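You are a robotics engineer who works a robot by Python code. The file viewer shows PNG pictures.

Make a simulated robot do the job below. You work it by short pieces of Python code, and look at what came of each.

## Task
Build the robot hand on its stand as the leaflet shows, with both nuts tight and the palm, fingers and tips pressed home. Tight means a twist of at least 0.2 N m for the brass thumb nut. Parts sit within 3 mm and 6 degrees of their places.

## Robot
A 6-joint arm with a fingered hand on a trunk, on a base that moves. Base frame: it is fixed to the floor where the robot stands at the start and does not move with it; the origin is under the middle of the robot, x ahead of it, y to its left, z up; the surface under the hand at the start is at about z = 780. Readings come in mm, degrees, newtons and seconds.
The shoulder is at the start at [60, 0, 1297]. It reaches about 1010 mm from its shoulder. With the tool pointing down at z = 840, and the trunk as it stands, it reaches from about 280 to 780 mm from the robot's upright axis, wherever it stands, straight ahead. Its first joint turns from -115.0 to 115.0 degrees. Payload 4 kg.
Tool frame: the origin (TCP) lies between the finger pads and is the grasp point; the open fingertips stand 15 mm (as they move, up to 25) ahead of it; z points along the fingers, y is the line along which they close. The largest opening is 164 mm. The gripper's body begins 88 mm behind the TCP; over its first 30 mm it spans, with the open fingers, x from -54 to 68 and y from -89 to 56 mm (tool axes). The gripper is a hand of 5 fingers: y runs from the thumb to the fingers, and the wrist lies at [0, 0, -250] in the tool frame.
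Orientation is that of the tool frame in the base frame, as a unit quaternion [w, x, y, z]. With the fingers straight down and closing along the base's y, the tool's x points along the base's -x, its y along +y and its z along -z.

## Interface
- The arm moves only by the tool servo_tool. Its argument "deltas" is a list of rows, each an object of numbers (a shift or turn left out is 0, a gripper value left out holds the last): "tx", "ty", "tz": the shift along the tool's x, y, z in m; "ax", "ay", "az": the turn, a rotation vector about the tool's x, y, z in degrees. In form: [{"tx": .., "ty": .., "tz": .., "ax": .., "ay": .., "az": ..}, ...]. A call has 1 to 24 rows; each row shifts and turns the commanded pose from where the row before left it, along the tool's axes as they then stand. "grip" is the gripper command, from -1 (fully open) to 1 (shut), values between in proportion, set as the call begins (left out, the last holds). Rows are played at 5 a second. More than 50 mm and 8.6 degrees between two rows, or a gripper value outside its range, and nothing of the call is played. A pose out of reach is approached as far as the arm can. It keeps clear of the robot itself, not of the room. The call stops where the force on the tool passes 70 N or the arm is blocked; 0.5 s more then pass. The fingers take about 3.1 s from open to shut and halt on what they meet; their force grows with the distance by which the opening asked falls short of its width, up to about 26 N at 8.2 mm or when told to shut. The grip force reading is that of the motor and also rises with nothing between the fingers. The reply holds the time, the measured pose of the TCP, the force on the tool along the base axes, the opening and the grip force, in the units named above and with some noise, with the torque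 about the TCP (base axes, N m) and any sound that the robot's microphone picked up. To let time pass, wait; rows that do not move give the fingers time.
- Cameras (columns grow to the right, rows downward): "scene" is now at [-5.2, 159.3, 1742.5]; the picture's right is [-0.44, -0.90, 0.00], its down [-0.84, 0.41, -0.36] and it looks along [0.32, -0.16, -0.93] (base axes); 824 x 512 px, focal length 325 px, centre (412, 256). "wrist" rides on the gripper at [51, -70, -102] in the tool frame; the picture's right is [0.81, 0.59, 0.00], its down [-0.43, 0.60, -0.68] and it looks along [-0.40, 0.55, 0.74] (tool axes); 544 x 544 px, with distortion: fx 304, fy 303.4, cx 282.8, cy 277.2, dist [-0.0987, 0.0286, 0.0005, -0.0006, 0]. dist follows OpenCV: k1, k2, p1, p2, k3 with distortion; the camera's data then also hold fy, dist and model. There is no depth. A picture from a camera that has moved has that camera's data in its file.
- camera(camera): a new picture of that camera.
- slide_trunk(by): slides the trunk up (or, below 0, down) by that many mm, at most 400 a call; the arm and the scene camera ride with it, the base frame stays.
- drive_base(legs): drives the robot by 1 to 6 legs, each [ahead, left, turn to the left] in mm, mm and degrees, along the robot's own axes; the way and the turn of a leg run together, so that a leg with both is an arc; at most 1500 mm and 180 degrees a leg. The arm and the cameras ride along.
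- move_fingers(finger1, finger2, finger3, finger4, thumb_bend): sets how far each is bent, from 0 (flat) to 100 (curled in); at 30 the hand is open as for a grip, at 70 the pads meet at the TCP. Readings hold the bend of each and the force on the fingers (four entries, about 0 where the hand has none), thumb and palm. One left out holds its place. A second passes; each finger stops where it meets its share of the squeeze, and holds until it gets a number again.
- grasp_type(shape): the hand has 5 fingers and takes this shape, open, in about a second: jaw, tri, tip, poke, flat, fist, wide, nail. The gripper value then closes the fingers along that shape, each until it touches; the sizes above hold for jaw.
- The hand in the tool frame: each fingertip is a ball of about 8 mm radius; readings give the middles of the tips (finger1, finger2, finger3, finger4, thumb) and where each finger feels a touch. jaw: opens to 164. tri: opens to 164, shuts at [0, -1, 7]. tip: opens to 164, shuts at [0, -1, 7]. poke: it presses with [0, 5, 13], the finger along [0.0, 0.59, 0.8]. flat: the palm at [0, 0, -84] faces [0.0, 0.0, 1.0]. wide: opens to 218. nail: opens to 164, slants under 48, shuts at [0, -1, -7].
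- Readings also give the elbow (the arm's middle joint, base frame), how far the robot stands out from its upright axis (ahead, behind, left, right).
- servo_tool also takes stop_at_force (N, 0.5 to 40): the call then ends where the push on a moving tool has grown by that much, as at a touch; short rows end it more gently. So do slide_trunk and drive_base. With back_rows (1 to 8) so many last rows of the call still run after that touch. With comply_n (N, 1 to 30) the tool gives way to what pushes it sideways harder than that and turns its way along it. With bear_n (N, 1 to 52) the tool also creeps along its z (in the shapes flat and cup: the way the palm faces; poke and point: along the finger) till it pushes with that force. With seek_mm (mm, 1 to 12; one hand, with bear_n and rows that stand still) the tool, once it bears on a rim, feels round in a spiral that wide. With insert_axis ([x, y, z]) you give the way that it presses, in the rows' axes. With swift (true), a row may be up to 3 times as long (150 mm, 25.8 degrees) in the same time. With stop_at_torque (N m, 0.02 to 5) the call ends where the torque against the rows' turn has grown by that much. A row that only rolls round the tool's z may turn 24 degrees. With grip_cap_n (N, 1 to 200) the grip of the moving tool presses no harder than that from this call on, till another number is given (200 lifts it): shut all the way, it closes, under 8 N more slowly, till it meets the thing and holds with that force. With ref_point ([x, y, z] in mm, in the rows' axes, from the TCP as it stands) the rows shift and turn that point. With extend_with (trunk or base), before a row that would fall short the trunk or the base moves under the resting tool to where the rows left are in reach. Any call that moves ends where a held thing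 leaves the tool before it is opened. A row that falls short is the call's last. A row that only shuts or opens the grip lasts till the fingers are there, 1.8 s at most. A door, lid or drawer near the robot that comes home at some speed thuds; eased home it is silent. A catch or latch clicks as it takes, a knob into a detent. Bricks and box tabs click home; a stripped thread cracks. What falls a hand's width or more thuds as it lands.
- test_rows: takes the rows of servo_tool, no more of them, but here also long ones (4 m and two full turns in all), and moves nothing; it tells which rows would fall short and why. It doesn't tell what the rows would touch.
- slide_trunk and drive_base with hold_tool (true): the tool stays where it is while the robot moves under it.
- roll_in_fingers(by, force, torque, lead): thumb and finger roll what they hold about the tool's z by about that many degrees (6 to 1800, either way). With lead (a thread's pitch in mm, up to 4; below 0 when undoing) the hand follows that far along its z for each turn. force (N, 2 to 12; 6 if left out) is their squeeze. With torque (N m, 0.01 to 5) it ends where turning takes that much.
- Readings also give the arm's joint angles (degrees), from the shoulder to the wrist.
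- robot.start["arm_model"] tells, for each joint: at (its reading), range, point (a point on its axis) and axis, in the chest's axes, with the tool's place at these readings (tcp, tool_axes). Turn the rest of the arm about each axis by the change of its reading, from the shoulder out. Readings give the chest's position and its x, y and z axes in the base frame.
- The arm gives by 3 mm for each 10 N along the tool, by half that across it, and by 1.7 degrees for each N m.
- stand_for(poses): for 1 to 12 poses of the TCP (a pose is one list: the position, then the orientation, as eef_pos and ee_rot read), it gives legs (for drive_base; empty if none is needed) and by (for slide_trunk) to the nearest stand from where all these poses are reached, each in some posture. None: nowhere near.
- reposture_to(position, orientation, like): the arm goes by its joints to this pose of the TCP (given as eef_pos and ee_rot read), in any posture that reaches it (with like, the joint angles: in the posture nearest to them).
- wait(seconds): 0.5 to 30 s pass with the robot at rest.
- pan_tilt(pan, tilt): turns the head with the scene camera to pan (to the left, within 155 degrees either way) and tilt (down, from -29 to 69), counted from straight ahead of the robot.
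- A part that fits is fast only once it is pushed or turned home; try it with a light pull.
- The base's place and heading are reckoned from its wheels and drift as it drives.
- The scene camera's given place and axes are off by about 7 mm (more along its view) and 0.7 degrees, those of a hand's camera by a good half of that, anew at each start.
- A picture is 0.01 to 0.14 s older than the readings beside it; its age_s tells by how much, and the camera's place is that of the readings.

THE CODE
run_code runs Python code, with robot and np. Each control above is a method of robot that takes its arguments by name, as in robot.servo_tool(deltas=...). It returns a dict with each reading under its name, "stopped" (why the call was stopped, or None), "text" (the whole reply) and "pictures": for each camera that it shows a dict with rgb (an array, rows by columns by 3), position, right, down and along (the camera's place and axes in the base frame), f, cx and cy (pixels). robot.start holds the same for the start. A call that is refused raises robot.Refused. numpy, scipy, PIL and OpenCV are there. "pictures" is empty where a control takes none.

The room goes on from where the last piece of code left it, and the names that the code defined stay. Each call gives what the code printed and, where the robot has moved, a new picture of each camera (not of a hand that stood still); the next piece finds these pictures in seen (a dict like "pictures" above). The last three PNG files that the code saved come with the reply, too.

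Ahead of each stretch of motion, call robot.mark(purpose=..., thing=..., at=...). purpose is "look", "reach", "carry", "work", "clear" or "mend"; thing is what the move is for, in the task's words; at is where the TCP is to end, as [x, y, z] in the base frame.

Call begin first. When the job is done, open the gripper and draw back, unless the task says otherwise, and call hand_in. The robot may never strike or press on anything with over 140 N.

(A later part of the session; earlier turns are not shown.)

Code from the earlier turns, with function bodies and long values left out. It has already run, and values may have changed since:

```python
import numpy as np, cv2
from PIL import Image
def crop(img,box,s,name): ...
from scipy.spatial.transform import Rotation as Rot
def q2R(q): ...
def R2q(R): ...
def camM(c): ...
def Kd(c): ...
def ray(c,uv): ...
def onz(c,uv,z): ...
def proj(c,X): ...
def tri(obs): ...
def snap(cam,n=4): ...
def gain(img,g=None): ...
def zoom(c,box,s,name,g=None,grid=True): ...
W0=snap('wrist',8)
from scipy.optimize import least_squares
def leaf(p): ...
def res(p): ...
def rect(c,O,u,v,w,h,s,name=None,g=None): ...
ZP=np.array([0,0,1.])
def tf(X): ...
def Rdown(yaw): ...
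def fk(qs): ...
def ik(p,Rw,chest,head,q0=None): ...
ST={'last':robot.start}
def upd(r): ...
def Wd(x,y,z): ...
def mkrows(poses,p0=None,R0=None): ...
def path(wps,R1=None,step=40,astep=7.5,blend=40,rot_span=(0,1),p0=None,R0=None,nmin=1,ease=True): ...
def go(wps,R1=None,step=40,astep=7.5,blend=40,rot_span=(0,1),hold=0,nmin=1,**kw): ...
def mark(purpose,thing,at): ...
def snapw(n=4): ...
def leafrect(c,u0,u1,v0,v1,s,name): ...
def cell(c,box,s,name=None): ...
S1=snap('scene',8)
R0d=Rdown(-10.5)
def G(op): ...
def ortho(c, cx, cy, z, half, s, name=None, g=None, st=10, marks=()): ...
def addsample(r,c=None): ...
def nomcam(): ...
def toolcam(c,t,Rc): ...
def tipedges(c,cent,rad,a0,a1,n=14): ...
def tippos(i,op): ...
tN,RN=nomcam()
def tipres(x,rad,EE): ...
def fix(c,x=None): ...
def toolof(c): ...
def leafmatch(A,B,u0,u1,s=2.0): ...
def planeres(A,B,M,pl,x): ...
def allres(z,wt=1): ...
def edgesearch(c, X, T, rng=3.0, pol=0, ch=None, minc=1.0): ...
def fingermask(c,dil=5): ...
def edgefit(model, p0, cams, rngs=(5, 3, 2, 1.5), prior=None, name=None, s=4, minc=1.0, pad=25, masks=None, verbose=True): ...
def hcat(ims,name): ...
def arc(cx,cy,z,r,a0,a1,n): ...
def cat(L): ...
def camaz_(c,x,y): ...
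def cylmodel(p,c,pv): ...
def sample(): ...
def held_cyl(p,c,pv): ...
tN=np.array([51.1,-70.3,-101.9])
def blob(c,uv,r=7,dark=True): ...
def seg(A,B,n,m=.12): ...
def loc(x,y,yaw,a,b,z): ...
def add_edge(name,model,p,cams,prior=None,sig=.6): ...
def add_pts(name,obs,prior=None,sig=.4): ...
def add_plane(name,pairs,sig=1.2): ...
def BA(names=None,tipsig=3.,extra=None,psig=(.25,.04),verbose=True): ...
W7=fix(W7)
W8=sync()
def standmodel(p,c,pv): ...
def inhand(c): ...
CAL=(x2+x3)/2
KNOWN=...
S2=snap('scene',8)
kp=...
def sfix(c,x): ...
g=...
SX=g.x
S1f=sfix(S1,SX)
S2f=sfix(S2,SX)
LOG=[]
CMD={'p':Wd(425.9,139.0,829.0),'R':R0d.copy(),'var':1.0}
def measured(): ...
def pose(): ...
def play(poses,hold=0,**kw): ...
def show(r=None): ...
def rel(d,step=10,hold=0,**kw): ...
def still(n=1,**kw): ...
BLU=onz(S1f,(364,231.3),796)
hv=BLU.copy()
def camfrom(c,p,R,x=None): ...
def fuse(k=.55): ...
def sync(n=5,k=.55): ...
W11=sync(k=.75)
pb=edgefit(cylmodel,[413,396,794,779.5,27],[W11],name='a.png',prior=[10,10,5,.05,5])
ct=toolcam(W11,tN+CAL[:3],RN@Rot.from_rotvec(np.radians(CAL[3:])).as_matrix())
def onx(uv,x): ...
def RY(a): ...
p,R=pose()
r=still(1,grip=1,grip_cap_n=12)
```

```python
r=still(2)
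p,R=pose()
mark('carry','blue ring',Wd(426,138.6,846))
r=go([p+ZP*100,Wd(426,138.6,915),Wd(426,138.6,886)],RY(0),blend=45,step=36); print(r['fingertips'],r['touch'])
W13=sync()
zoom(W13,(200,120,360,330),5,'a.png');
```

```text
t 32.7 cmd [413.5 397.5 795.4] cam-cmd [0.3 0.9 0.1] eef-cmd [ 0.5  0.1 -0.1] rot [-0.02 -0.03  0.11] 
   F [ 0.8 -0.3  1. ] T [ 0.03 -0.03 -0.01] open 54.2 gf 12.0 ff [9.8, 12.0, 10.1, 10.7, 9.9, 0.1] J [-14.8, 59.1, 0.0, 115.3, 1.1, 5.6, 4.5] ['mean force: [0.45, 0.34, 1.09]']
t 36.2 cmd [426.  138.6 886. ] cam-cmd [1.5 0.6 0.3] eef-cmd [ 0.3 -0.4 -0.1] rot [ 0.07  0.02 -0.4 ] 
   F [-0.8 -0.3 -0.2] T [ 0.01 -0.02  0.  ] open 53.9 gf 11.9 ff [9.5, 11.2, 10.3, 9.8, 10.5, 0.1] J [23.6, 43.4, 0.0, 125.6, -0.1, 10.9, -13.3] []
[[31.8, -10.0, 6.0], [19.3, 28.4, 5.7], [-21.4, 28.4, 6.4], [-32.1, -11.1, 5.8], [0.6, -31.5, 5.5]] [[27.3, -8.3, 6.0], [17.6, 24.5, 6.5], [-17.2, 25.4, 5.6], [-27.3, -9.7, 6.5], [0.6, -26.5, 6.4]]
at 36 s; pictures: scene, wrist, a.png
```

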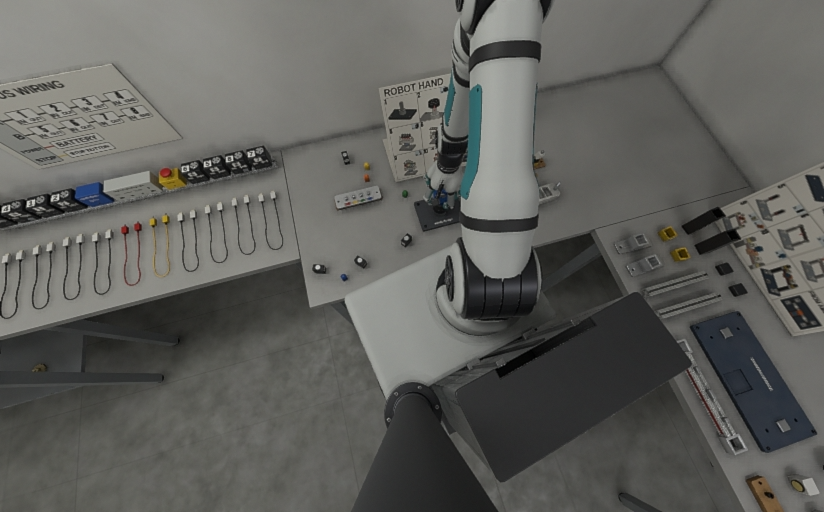

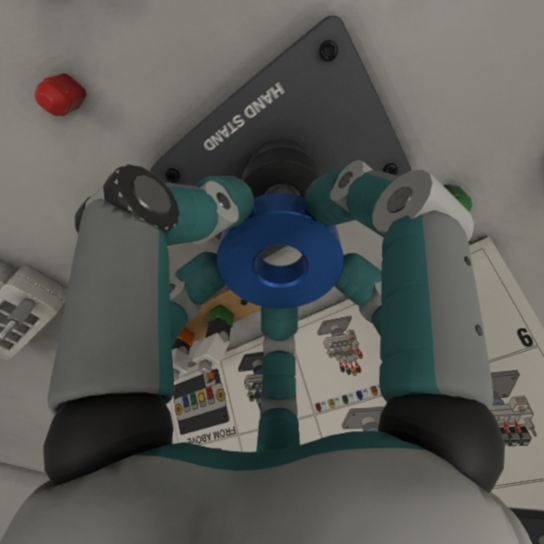

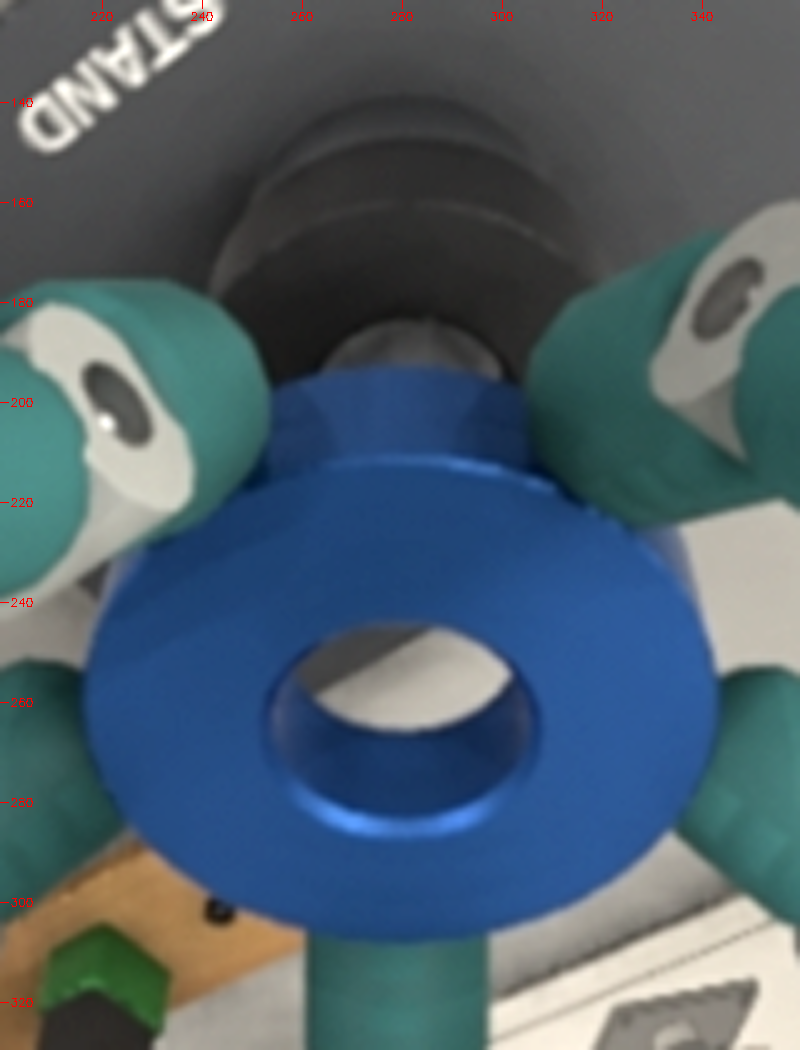

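```python
t=inhand(W13); print(t)
prb=edgefit(held_cyl,np.r_[t[[0,1,2,2]]+[0,0,0,-15],28.75],[W13],prior=[5,5,2,2,.02],name='a.png')
FL=tf(onz(W13,blob(W13,(328,50),14),790)); FR=tf(onz(W13,blob(W13,(173,176),8),790)); print(FL,FR, 'post',FL[:2]+[42.9,-61.2])
for c,a,b in[(fix(W7),(317,41),(179,154)),(fix(W8),(324,52),(169,180))]: print(tf(onz(c,blob(c,a,13),790)).round(1),tf(onz(c,blob(c,b,8),790)).round(1))
def near_cyl(p,c,pv):
    x,y,zt,zb,r=p; a=camaz_(c,pv[0],pv[1]); return cat([arc(x,y,zt,r,a-60,a+60,20),arc(x,y,zb,r,a-50,a+50,20)])
edgefit(near_cyl,[426.5,138.6,830,812,25.68],[W13],prior=[5,5,.3,.3,.02],name='b.png',minc=.3,rngs=(2.5,2));
```

```text
[426.48036643 138.65435288 886.04704537]
fit [427.14 138.43 885.05 871.21  28.75] rms 0.22 med 0.11 n 22
[382.68349211 201.51952623 790.        ] [382.83534134  77.97547277 790.        ] post [425.58349211 140.31952623]
[383.2 200.2 790. ] [383.5  76.4 790. ]
[383.9 200.  790. ] [384.1  78.5 790. ]
fit [426.61 140.05 830.76 811.77  25.68] rms 0.81 med 0.24 n 35
at 36 s; pictures: a.png, b.png
```

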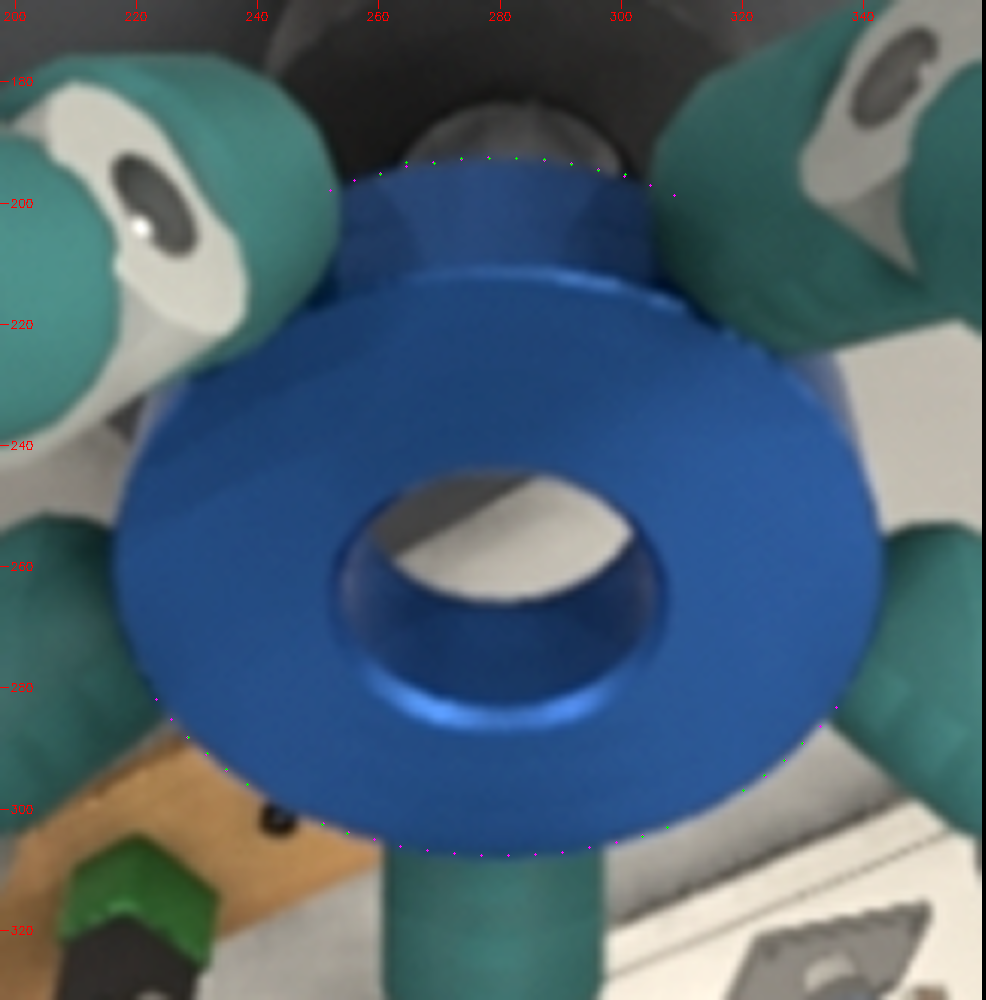

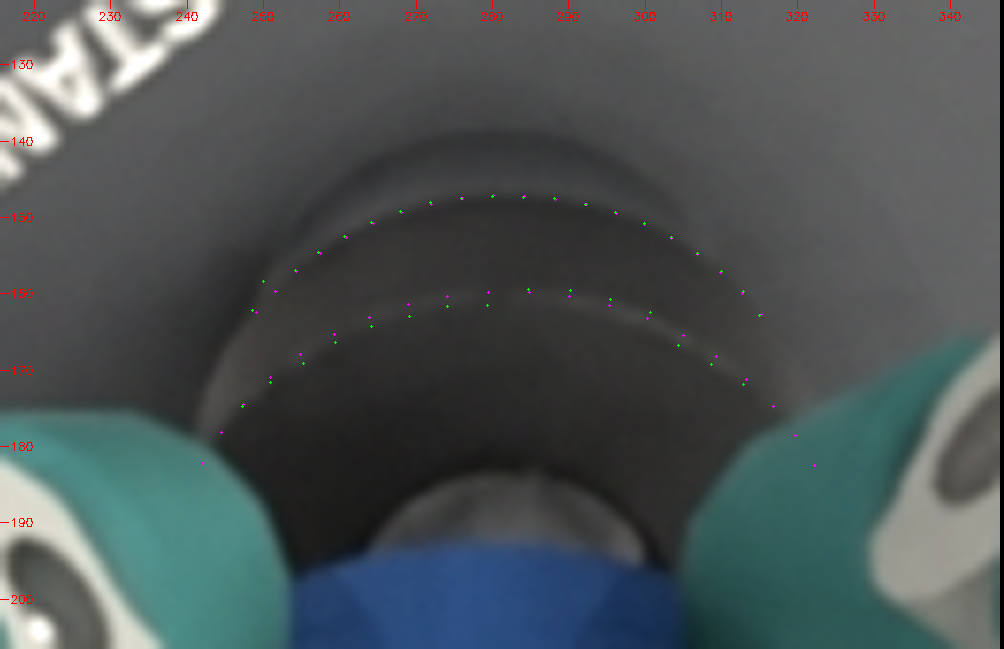

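```python
p,R=pose()
r=play([(p+Wd(-1.1,1.7,-4),R)]+[(p+Wd(-1.1,1.7,-4-6*i),R) for i in range(1,8)],stop_at_force=9); show(r)
```

```text
t 38.7 cmd [425.4 140.4 848.6] cam-cmd [-0.3 -0.5  0.5] eef-cmd [-0.9 -0.8 -0.5] rot [ 0.28 -0.01 -0.14] 
   F [-3.1  1.9  1.9] T [0.05 0.01 0.01] open 53.9 gf 12.0 ff [10.2, 11.6, 10.0, 9.8, 11.7, 0.0] J [23.4, 49.7, 0.0, 123.0, 0.1, 7.5, -13.3] ["stopped in row 8: the force on the tool changed by as much as was asked; the commanded pose now lies on the row's line, as far along as the tool got"]
at 39 s; pictures: scene, wrist
```

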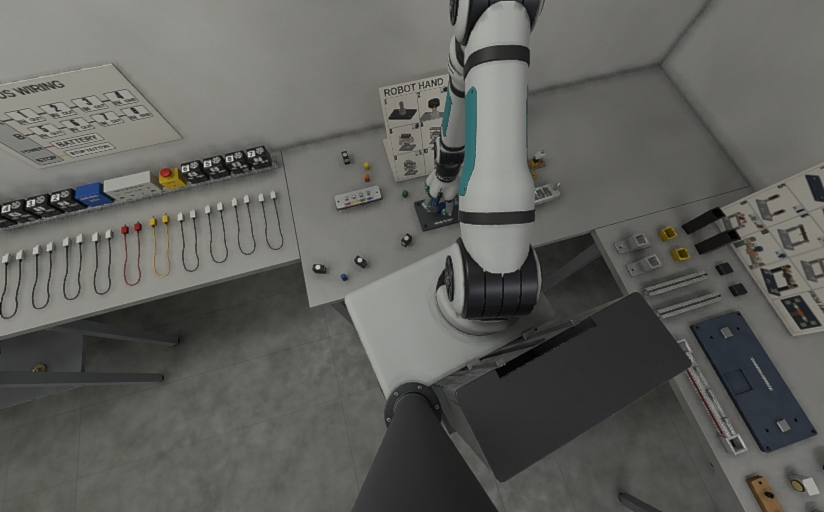

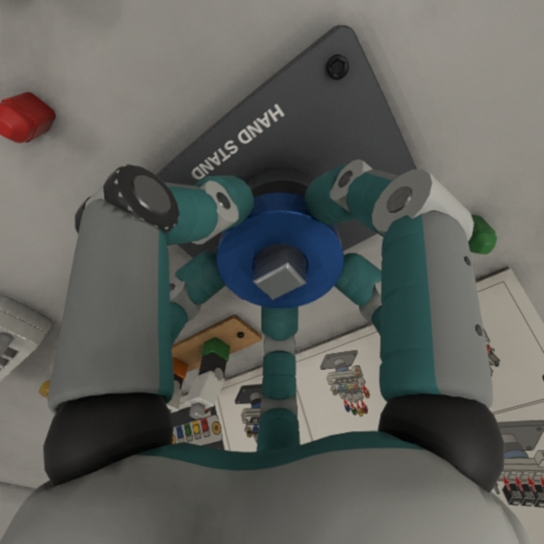

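```python
W14=sync(k=.4); t=inhand(W14); print(t)
prb=edgefit(held_cyl,np.r_[t[[0,1,2,2]]+[0,0,0,-15],28.75],[W14],prior=[5,5,2,2,.02])
print('FL',tf(onz(W14,blob(W14,(337,66),16),790)))
ortho(W14,426,140,861,20,20,'a.png',st=5)
W0f=fix(W0)
ortho(W0f,400,-150,805,(70,110),5,'b.png')
ortho(fix(W7),390,-130,805,(70,110),5,'c.png');
```

```text
[425.13724435 140.11004931 848.58594771]
fit [425.61 139.92 847.69 833.72  28.75] rms 0.16 med 0.09 n 23
FL [383.78186958 200.95199497 790.        ]
at 39 s; pictures: a.png, b.png, c.png
```

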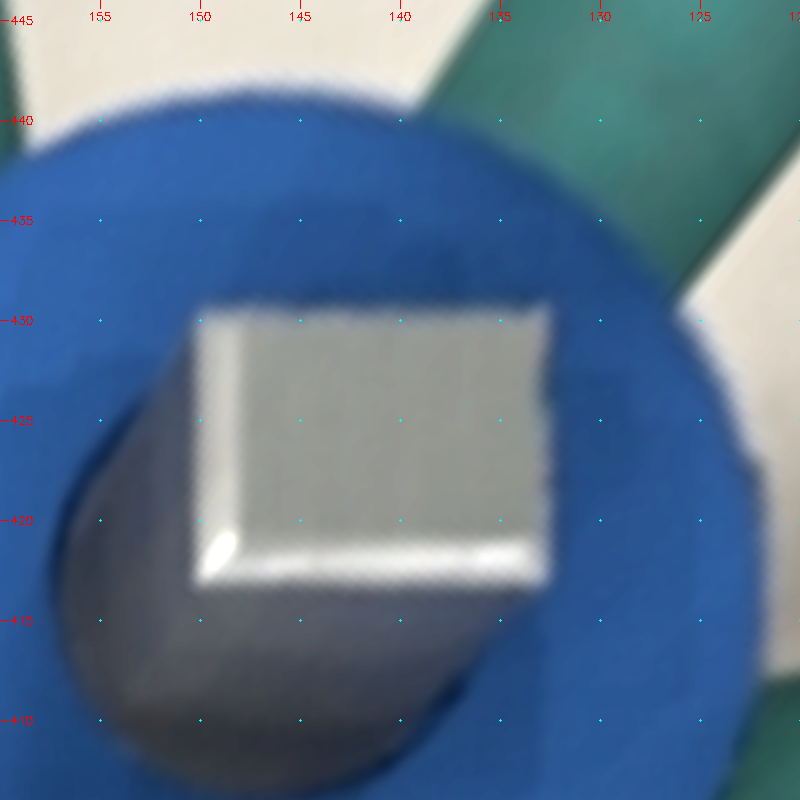

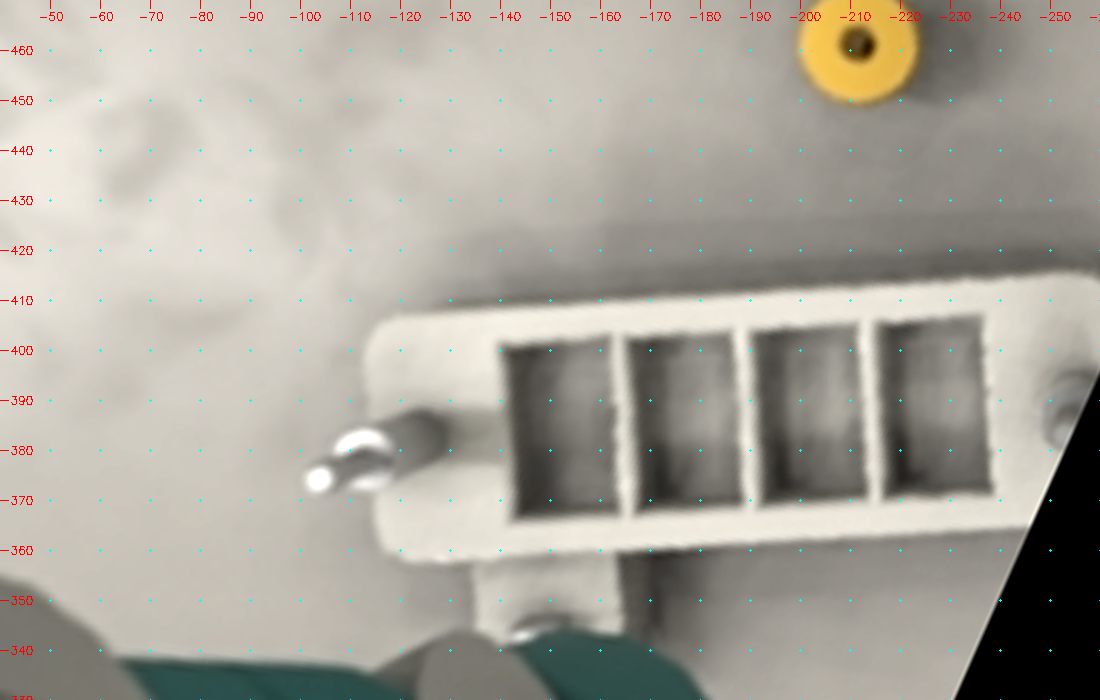

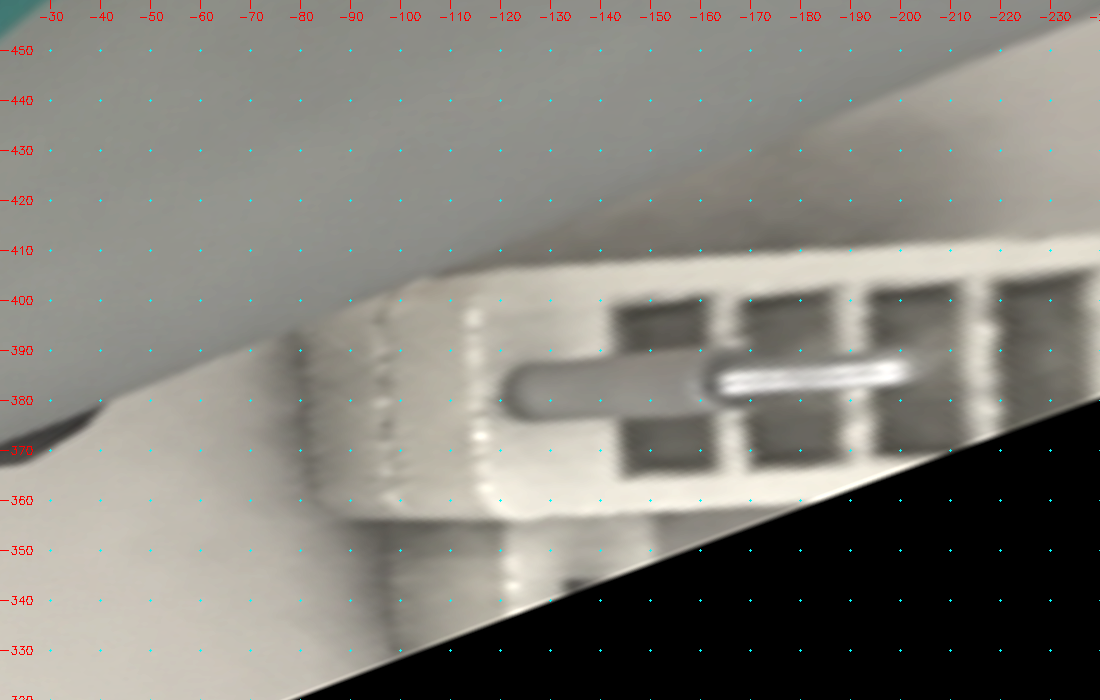

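```python
POST=np.array([425.7,139.9]); FLREF=np.array([383.8,201.0])
mark('clear','blue ring',CMD['p']+ZP*50)
r=upd(robot.grasp_type(shape='tri')); show(r); print(r['fingertips'])
W15=sync(k=.3)
p,R=pose()
mark('reach','palm',Wd(385.5,-191,799))
r=go([p+ZP*75,Wd(385.5,-150,915),Wd(385.5,-191,885)],RY(3.2),blend=50,grip=G(110)); print(r['fingertips'])
W16=sync()
Image.fromarray(gain(W15['rgb'])).save('a.png')
ortho(W16,385,-191,806,(60,100),5.5,'b.png');
```

```text
t 39.6 cmd [425.1 140.1 848.6] cam-cmd [ 1.5 -1.9  0.2] eef-cmd [ 0.9 -1.7  1. ] rot [-0.07 -0.07 -0.04] 
   F [ 0.1  0.2 -0.4] T [-0.04 -0.01 -0.03] open 154.5 gf 0.1 ff [0.1, 0.0, 0.0, 0.0, 0.1, 0.1] J [23.4, 49.7, 0.0, 123.1, 0.0, 7.3, -13.2] []
[[107.0, -35.3, -5.7], [50.0, 69.5, 8.9], [-48.9, 68.2, 8.6], [-104.7, -34.2, -4.0], [0.3, -86.2, 7.3]]
t 43.2 cmd [ 385.5 -191.   885. ] cam-cmd [-1.8  0.1 -1.2] eef-cmd [-0.3 -0.7 -0.9] rot [-0.15  0.01  0.15] 
   F [-0.3 -0.3 -0.1] T [-0.01 -0.   -0.04] open 110.8 gf 0.0 ff [0.1, 0.1, 0.0, 0.1, 0.0, 0.0] J [61.8, 53.8, 0.0, 98.4, 0.2, 27.7, -54.5] []
[[110.8, -35.6, -9.0], [36.1, 49.2, 7.5], [-37.0, 50.4, 7.0], [-111.8, -36.0, -9.3], [-0.6, -62.2, 7.0]]
at 43 s; pictures: scene, wrist, a.png, b.png
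```

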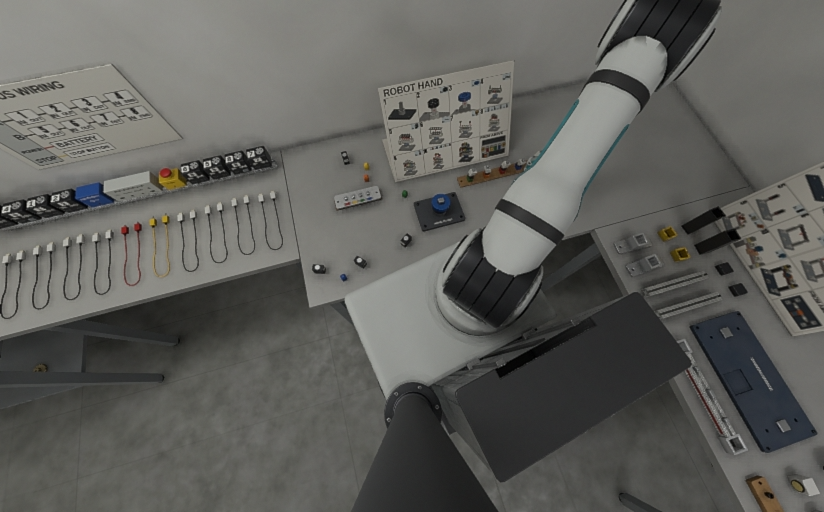

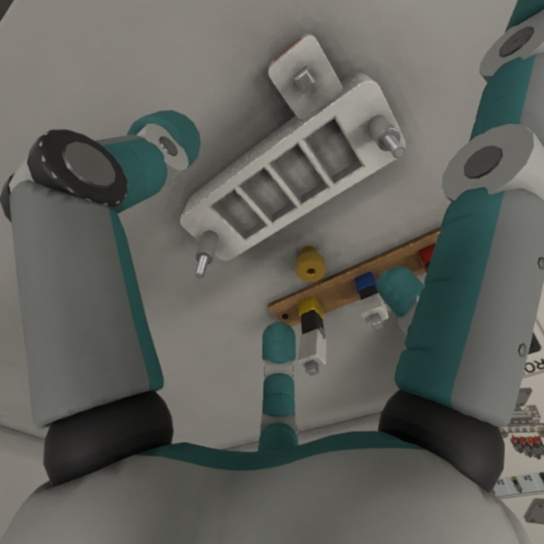

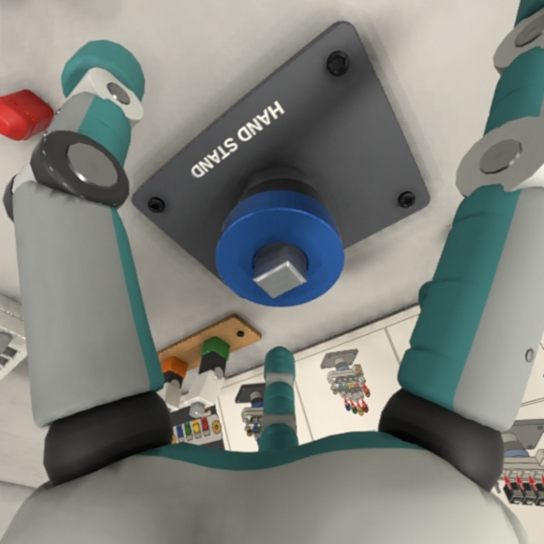

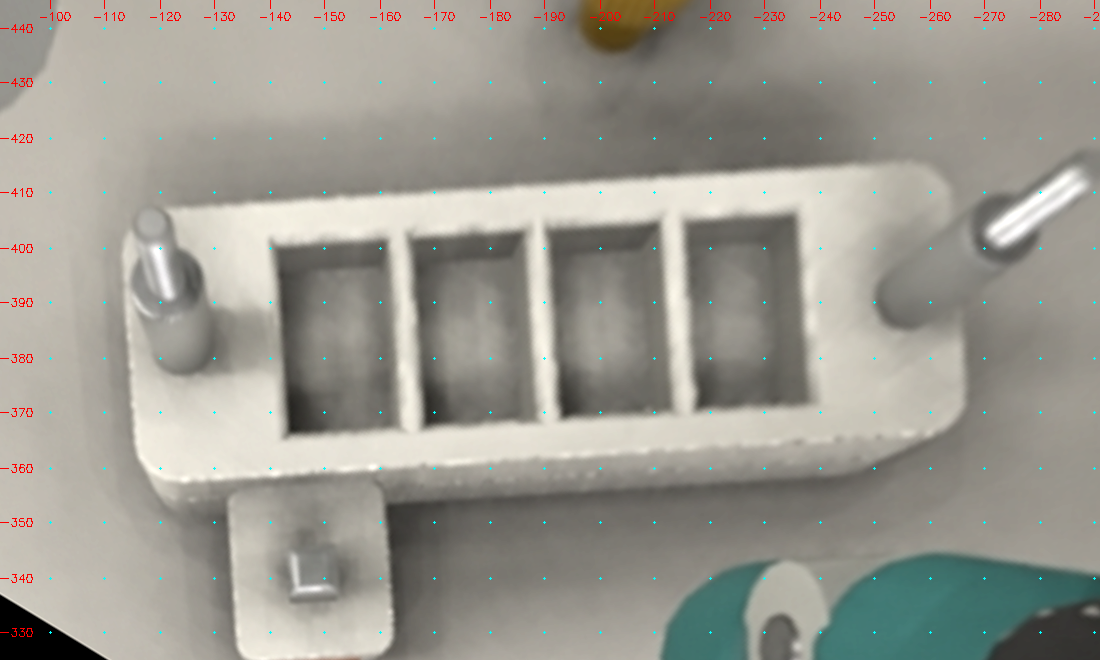

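```python
def rectm(P,a0,a1,b0,b1,z,n=(6,5),m=.18,sides='FBLR'):
    L=[]
    if 'L' in sides: L.append(seg(P(a0,b1,z),P(a1,b1,z),n[0],m))
    if 'R' in sides: L.append(seg(P(a0,b0,z),P(a1,b0,z),n[0],m))
    if 'F' in sides: L.append(seg(P(a0,b0,z),P(a0,b1,z),n[1],m))
    if 'B' in sides: L.append(seg(P(a1,b0,z),P(a1,b1,z),n[1],m))
    return L
def palmmodel(p,c,pv):
    x,y,yaw,z,W,Ln,pa,pb_,pit=p; P=lambda a,b,z:loc(x,y,yaw,a,b,z); L=[]
    for k in(-1.5,-.5,.5,1.5): L+=rectm(P,-pa/2,pa/2,k*pit-pb_/2,k*pit+pb_/2,z)
    L+=[seg(P(W/2,-60,z),P(W/2,55,z),20),seg(P(-W/2,-60,z),P(-W/2,25,z),14),seg(P(-16,Ln/2,z),P(10,Ln/2,z),6),seg(P(-16,-Ln/2,z),P(0,-Ln/2,z),5)]
    return cat(L)
pp=edgefit(palmmodel,[386.5,-189.5,3.2,806,49.5,151,34.5,21.5,24.5],[W16],prior=[5,5,3,.01,3,3,3,3,3],rngs=(2.5,2,1.5),name='a.png')
print('bottom front edge',[tf(onz(W16,uv,780)).round(1) for uv in[(200,189),(280,130)]])
zoom(W16,(165,25,425,290),4,'b.png')
SL={k:tf(onz(W15,blob(W15,uv,r_),790)) for k,uv,r_ in[('FL',(338,63),16),('BL',(407,199),11),('FR',(156,205),11)]}; print(SL)
ortho(W15,426,140,858.7,20,20,'c.png',st=5);
```

```text
fit [ 386.24 -189.52    3.67  806.     49.86  151.14   34.78   20.88   24.75] rms 0.33 med 0.2 n 132
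bottom front edge [array([ 365.4, -249.4,  780. ]), array([ 362.2, -176.7,  780. ])]
{'FL': array([383.91002548, 201.61301981, 790.        ]), 'BL': array([467.10338256, 201.76213505, 790.        ]), 'FR': array([383.51649249,  77.56834192, 790.        ])}
at 43 s; pictures: a.png, b.png, c.png
```

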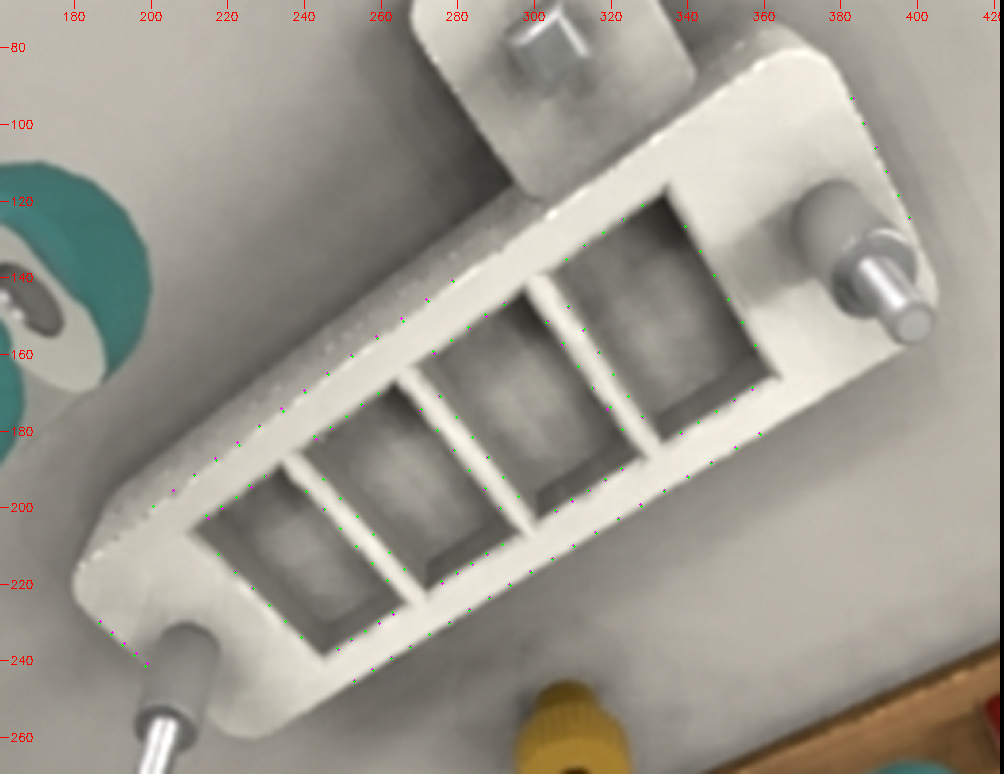

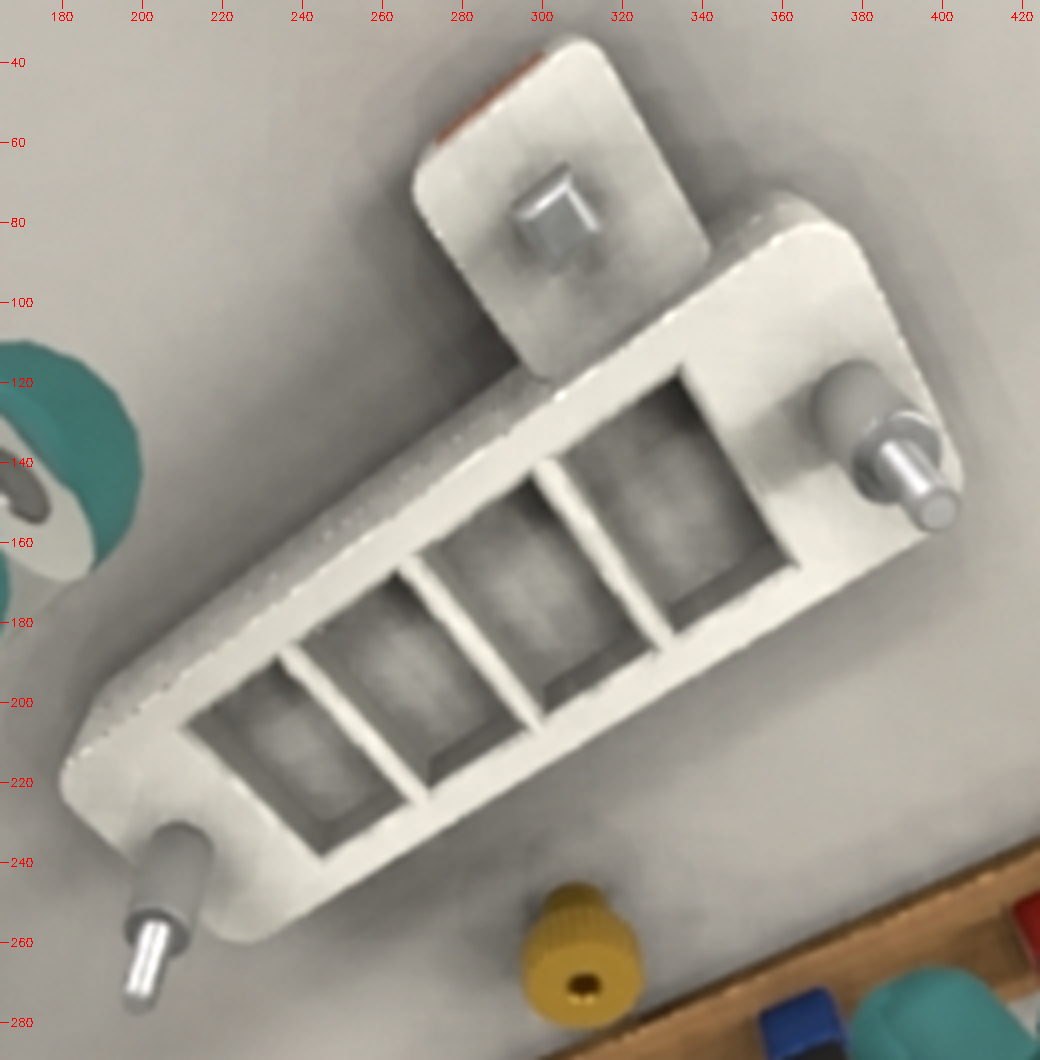

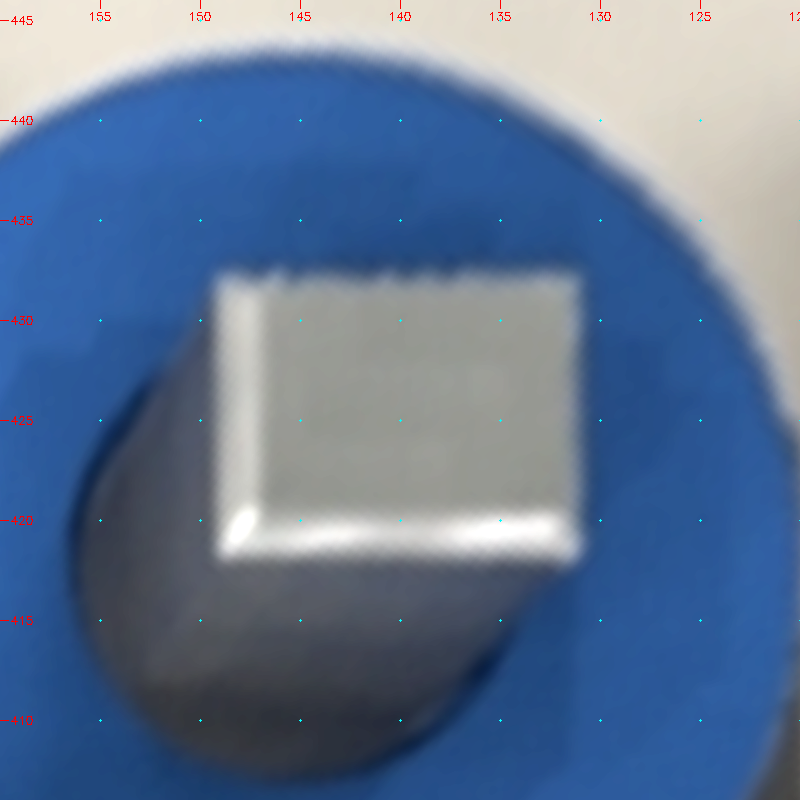

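```python
g=loc(pp[0],pp[1],pp[2],3.4,0,801)
go([g+ZP*30,g],RY(pp[2]),step=20,blend=15,rot_span=(0,.6),grip=G(80))
W17=sync()
r=still(3,grip=1,grip_cap_n=200); print(r['fingertips'],r.get('touch'))
W18=sync(k=.3)
```

```text
t 44.8 cmd [ 389.6 -189.3  801. ] cam-cmd [ 0.2  0.9 -0.4] eef-cmd [-1.  -0.2 -1.1] rot [-0.08  0.01  0.16] 
   F [ 0.8  0.2 -0.3] T [ 0.01 -0.01  0.01] open 79.5 gf 0.1 ff [0.0, 0.0, 0.0, 0.0, 0.0, 0.0] J [61.3, 65.7, 0.0, 91.0, 0.3, 23.2, -54.5] []
t 47.1 cmd [ 389.4 -189.1  800.6] cam-cmd [ 0.4  0.8 -0.4] eef-cmd [-0.9 -0.2 -1.1] rot [-0.04  0.01  0.08] 
   F [-0.6  0.4 -0.5] T [-0.05 -0.02  0.  ] open 52.6 gf 25.7 ff [0.1, 12.9, 13.3, 0.0, 26.0, 0.0] J [61.3, 65.7, 0.0, 91.0, 0.3, 23.2, -54.5] ['mean force: [0.07, 0.09, 0.06]']
[[100.8, -33.0, -0.1], [17.5, 26.0, 4.9], [-16.3, 26.1, 5.9], [-99.4, -32.7, 0.0], [-0.1, -32.9, 6.3]] [None, [17.0, 21.1, 5.7], [-16.0, 21.4, 5.8], None, [-0.3, -29.0, 6.1]]
at 47 s; pictures: scene, wrist
```

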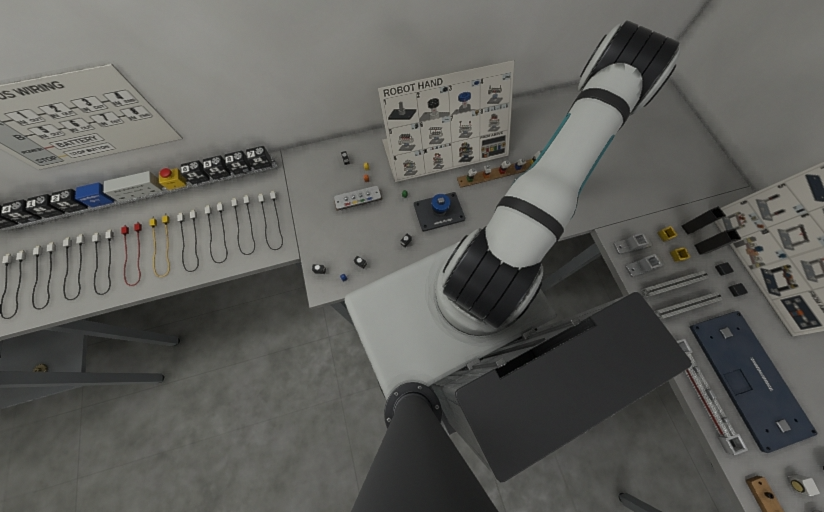

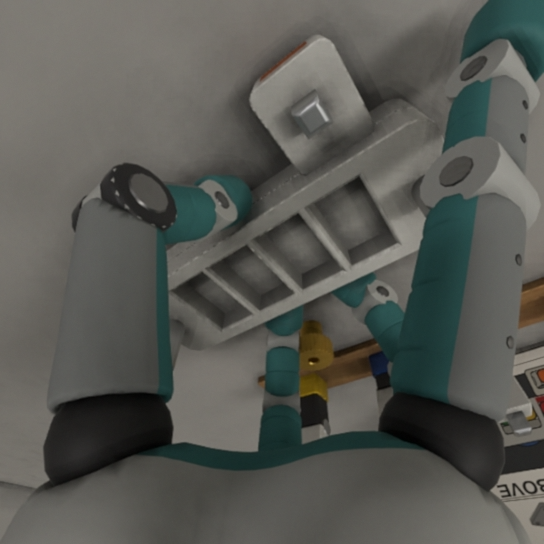

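```python
def palmmodel2(p,c,pv):
    x,y,yaw,z,W,Ln,pa,pb_,pit=p; P=lambda a,b,z:loc(x,y,yaw,a,b,z); L=[]
    if c['position'][2]-pv[3]>150: return palmmodel(p,c,pv)
    for k in(-1.5,-.5,.5,1.5): L+=rectm(P,-pa/2,pa/2,k*pit-pb_/2,k*pit+pb_/2,z,sides='FBLR' if k>-1 else 'BL')
    L+=[seg(P(W/2,-55,z),P(W/2,50,z),20),seg(P(-W/2,-25,z),P(-W/2,55,z),14)]
    return cat(L)
pp=edgefit(palmmodel2,pp,[W16,W17],rngs=(4,2.5,2,1.5),prior=[5,5,3,5,3,3,3,3,3],name='a.png')
pph=edgefit(palmmodel2,pp,[W18],rngs=(3,2,1.5),prior=[5,5,3,5,.2,.01,.2,.2,.01],name='b.png')
p,R=toolof(W18); print('palm top centre in tool',R.T@(Wd(pph[0],pph[1],pph[3])-p))
```

```text
fit [ 387.88 -190.01    3.63  802.31   50.59  152.97   35.51   21.47   25.6 ] rms 0.5 med 0.29 n 213
fit [ 388.01 -189.79    3.68  802.85   50.6   152.97   35.55   21.44   25.6 ] rms 0.4 med 0.11 n 93
palm top centre in tool [-0.7065084  -1.36030719 -2.48649203]
at 47 s; pictures: a.png, b.png
```

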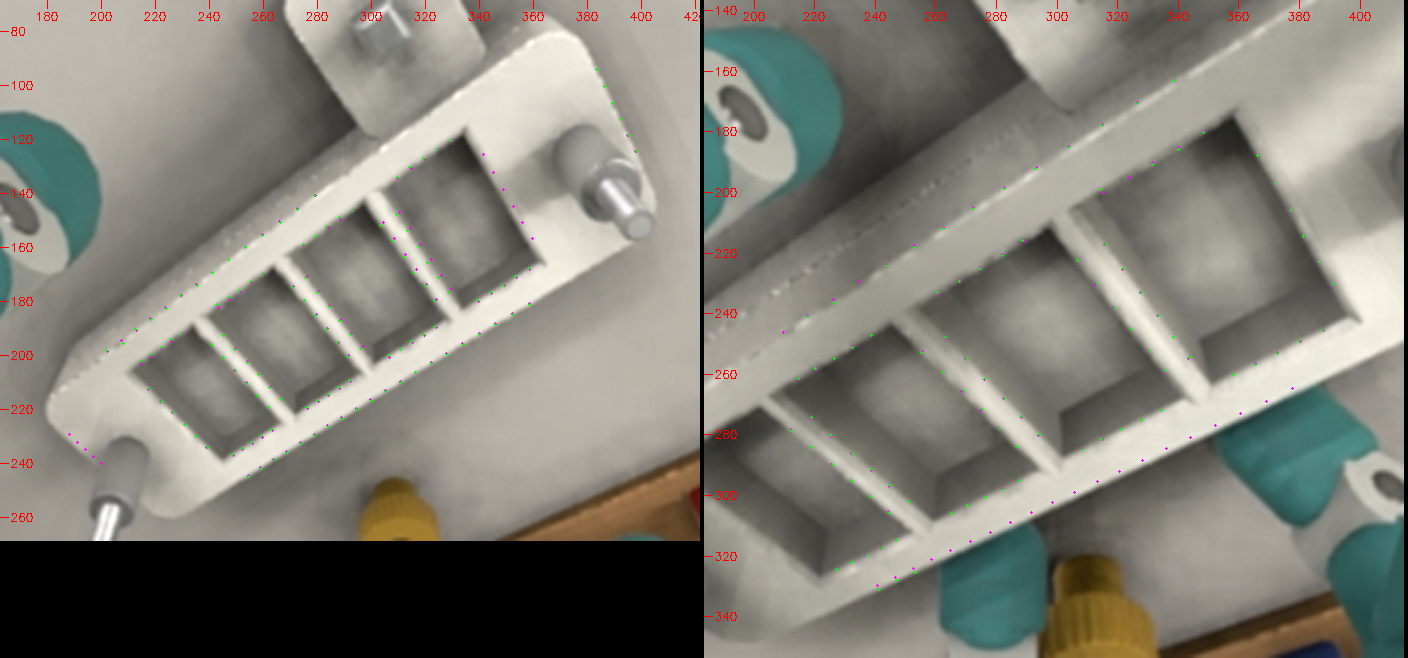

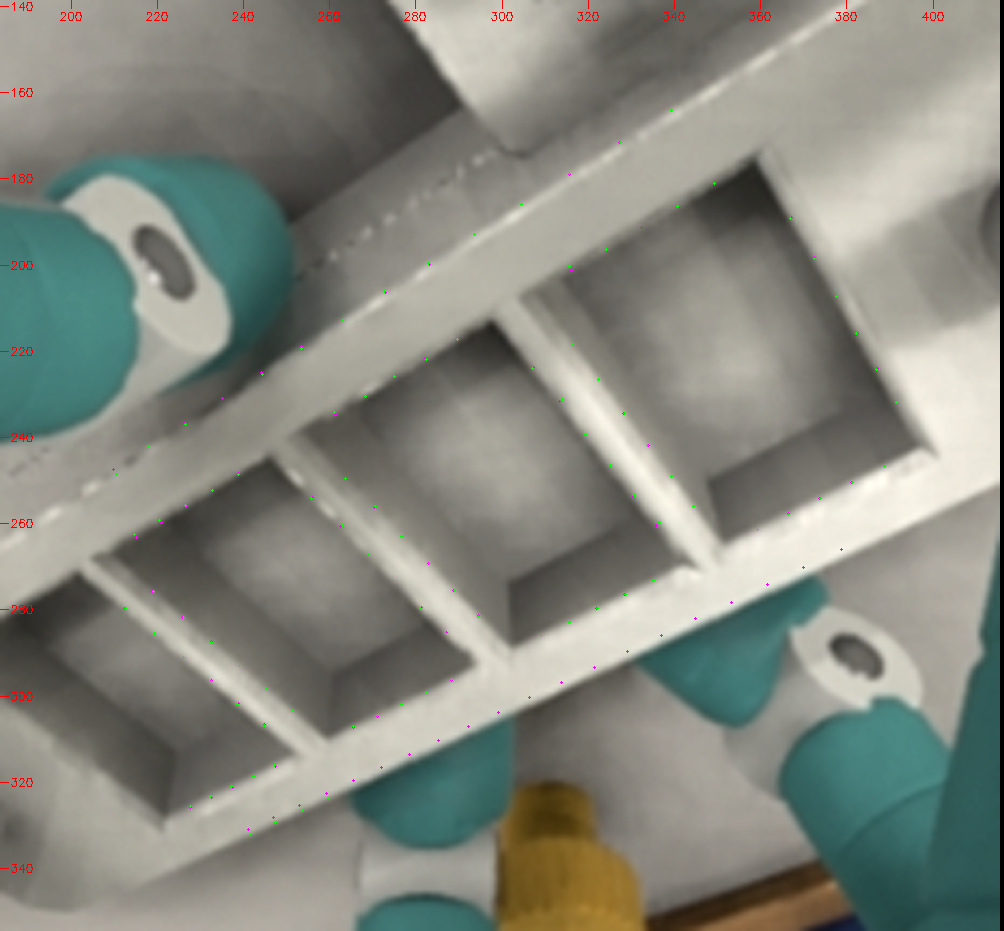

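```python
p,R=pose()
mark('carry','palm',Wd(429.3,138.8,869))
r=go([p+ZP*110,Wd(429.3,138.8,920),Wd(429.3,138.8,890)],RY(0),blend=50,step=36); print(r['fingertips'],r['touch'])
W19=sync()
t=inhand(W19)
pph=edgefit(palmmodel2,[t[0]-3.9,t[1]+1.1,0,t[2]+5.4,49.0,151,34.45,20.8,24.75],[W19],rngs=(3,2,1.5),prior=[5,5,3,5,.2,.01,.2,.2,.01],name='b.png')
print(pph[[0,1,3]]-t)
Image.fromarray(gain(W19['rgb'])).save('a.png')
```

```text
t 51.0 cmd [429.3 138.8 890. ] cam-cmd [ 0.5 -0.  -0.1] eef-cmd [0.3 0.3 0. ] rot [0.19 0.   0.17] 
   F [-0.8 -0.  -2.1] T [ 0.   -0.02 -0.04] open 52.2 gf 25.5 ff [0.0, 14.9, 14.9, 0.1, 30.1, 0.0] J [23.5, 42.8, 0.0, 125.6, 0.2, 11.7, -12.9] []
[[88.8, -29.9, 5.8], [18.7, 24.9, 6.7], [-17.4, 25.2, 6.3], [-88.7, -29.0, 5.0], [0.7, -34.9, 6.0]] [None, [18.7, 19.6, 5.7], [-18.4, 19.4, 5.2], None, [0.5, -29.9, 6.6]]
fit [4.2400e+02 1.4028e+02 4.4000e-01 8.9570e+02 4.9010e+01 1.5100e+02
 3.4430e+01 2.0620e+01 2.4750e+01] rms 0.49 med 0.25 n 97
[-5.53788515  1.39739535  5.71817923]
at 51 s; pictures: scene, wrist, b.png, a.png
```

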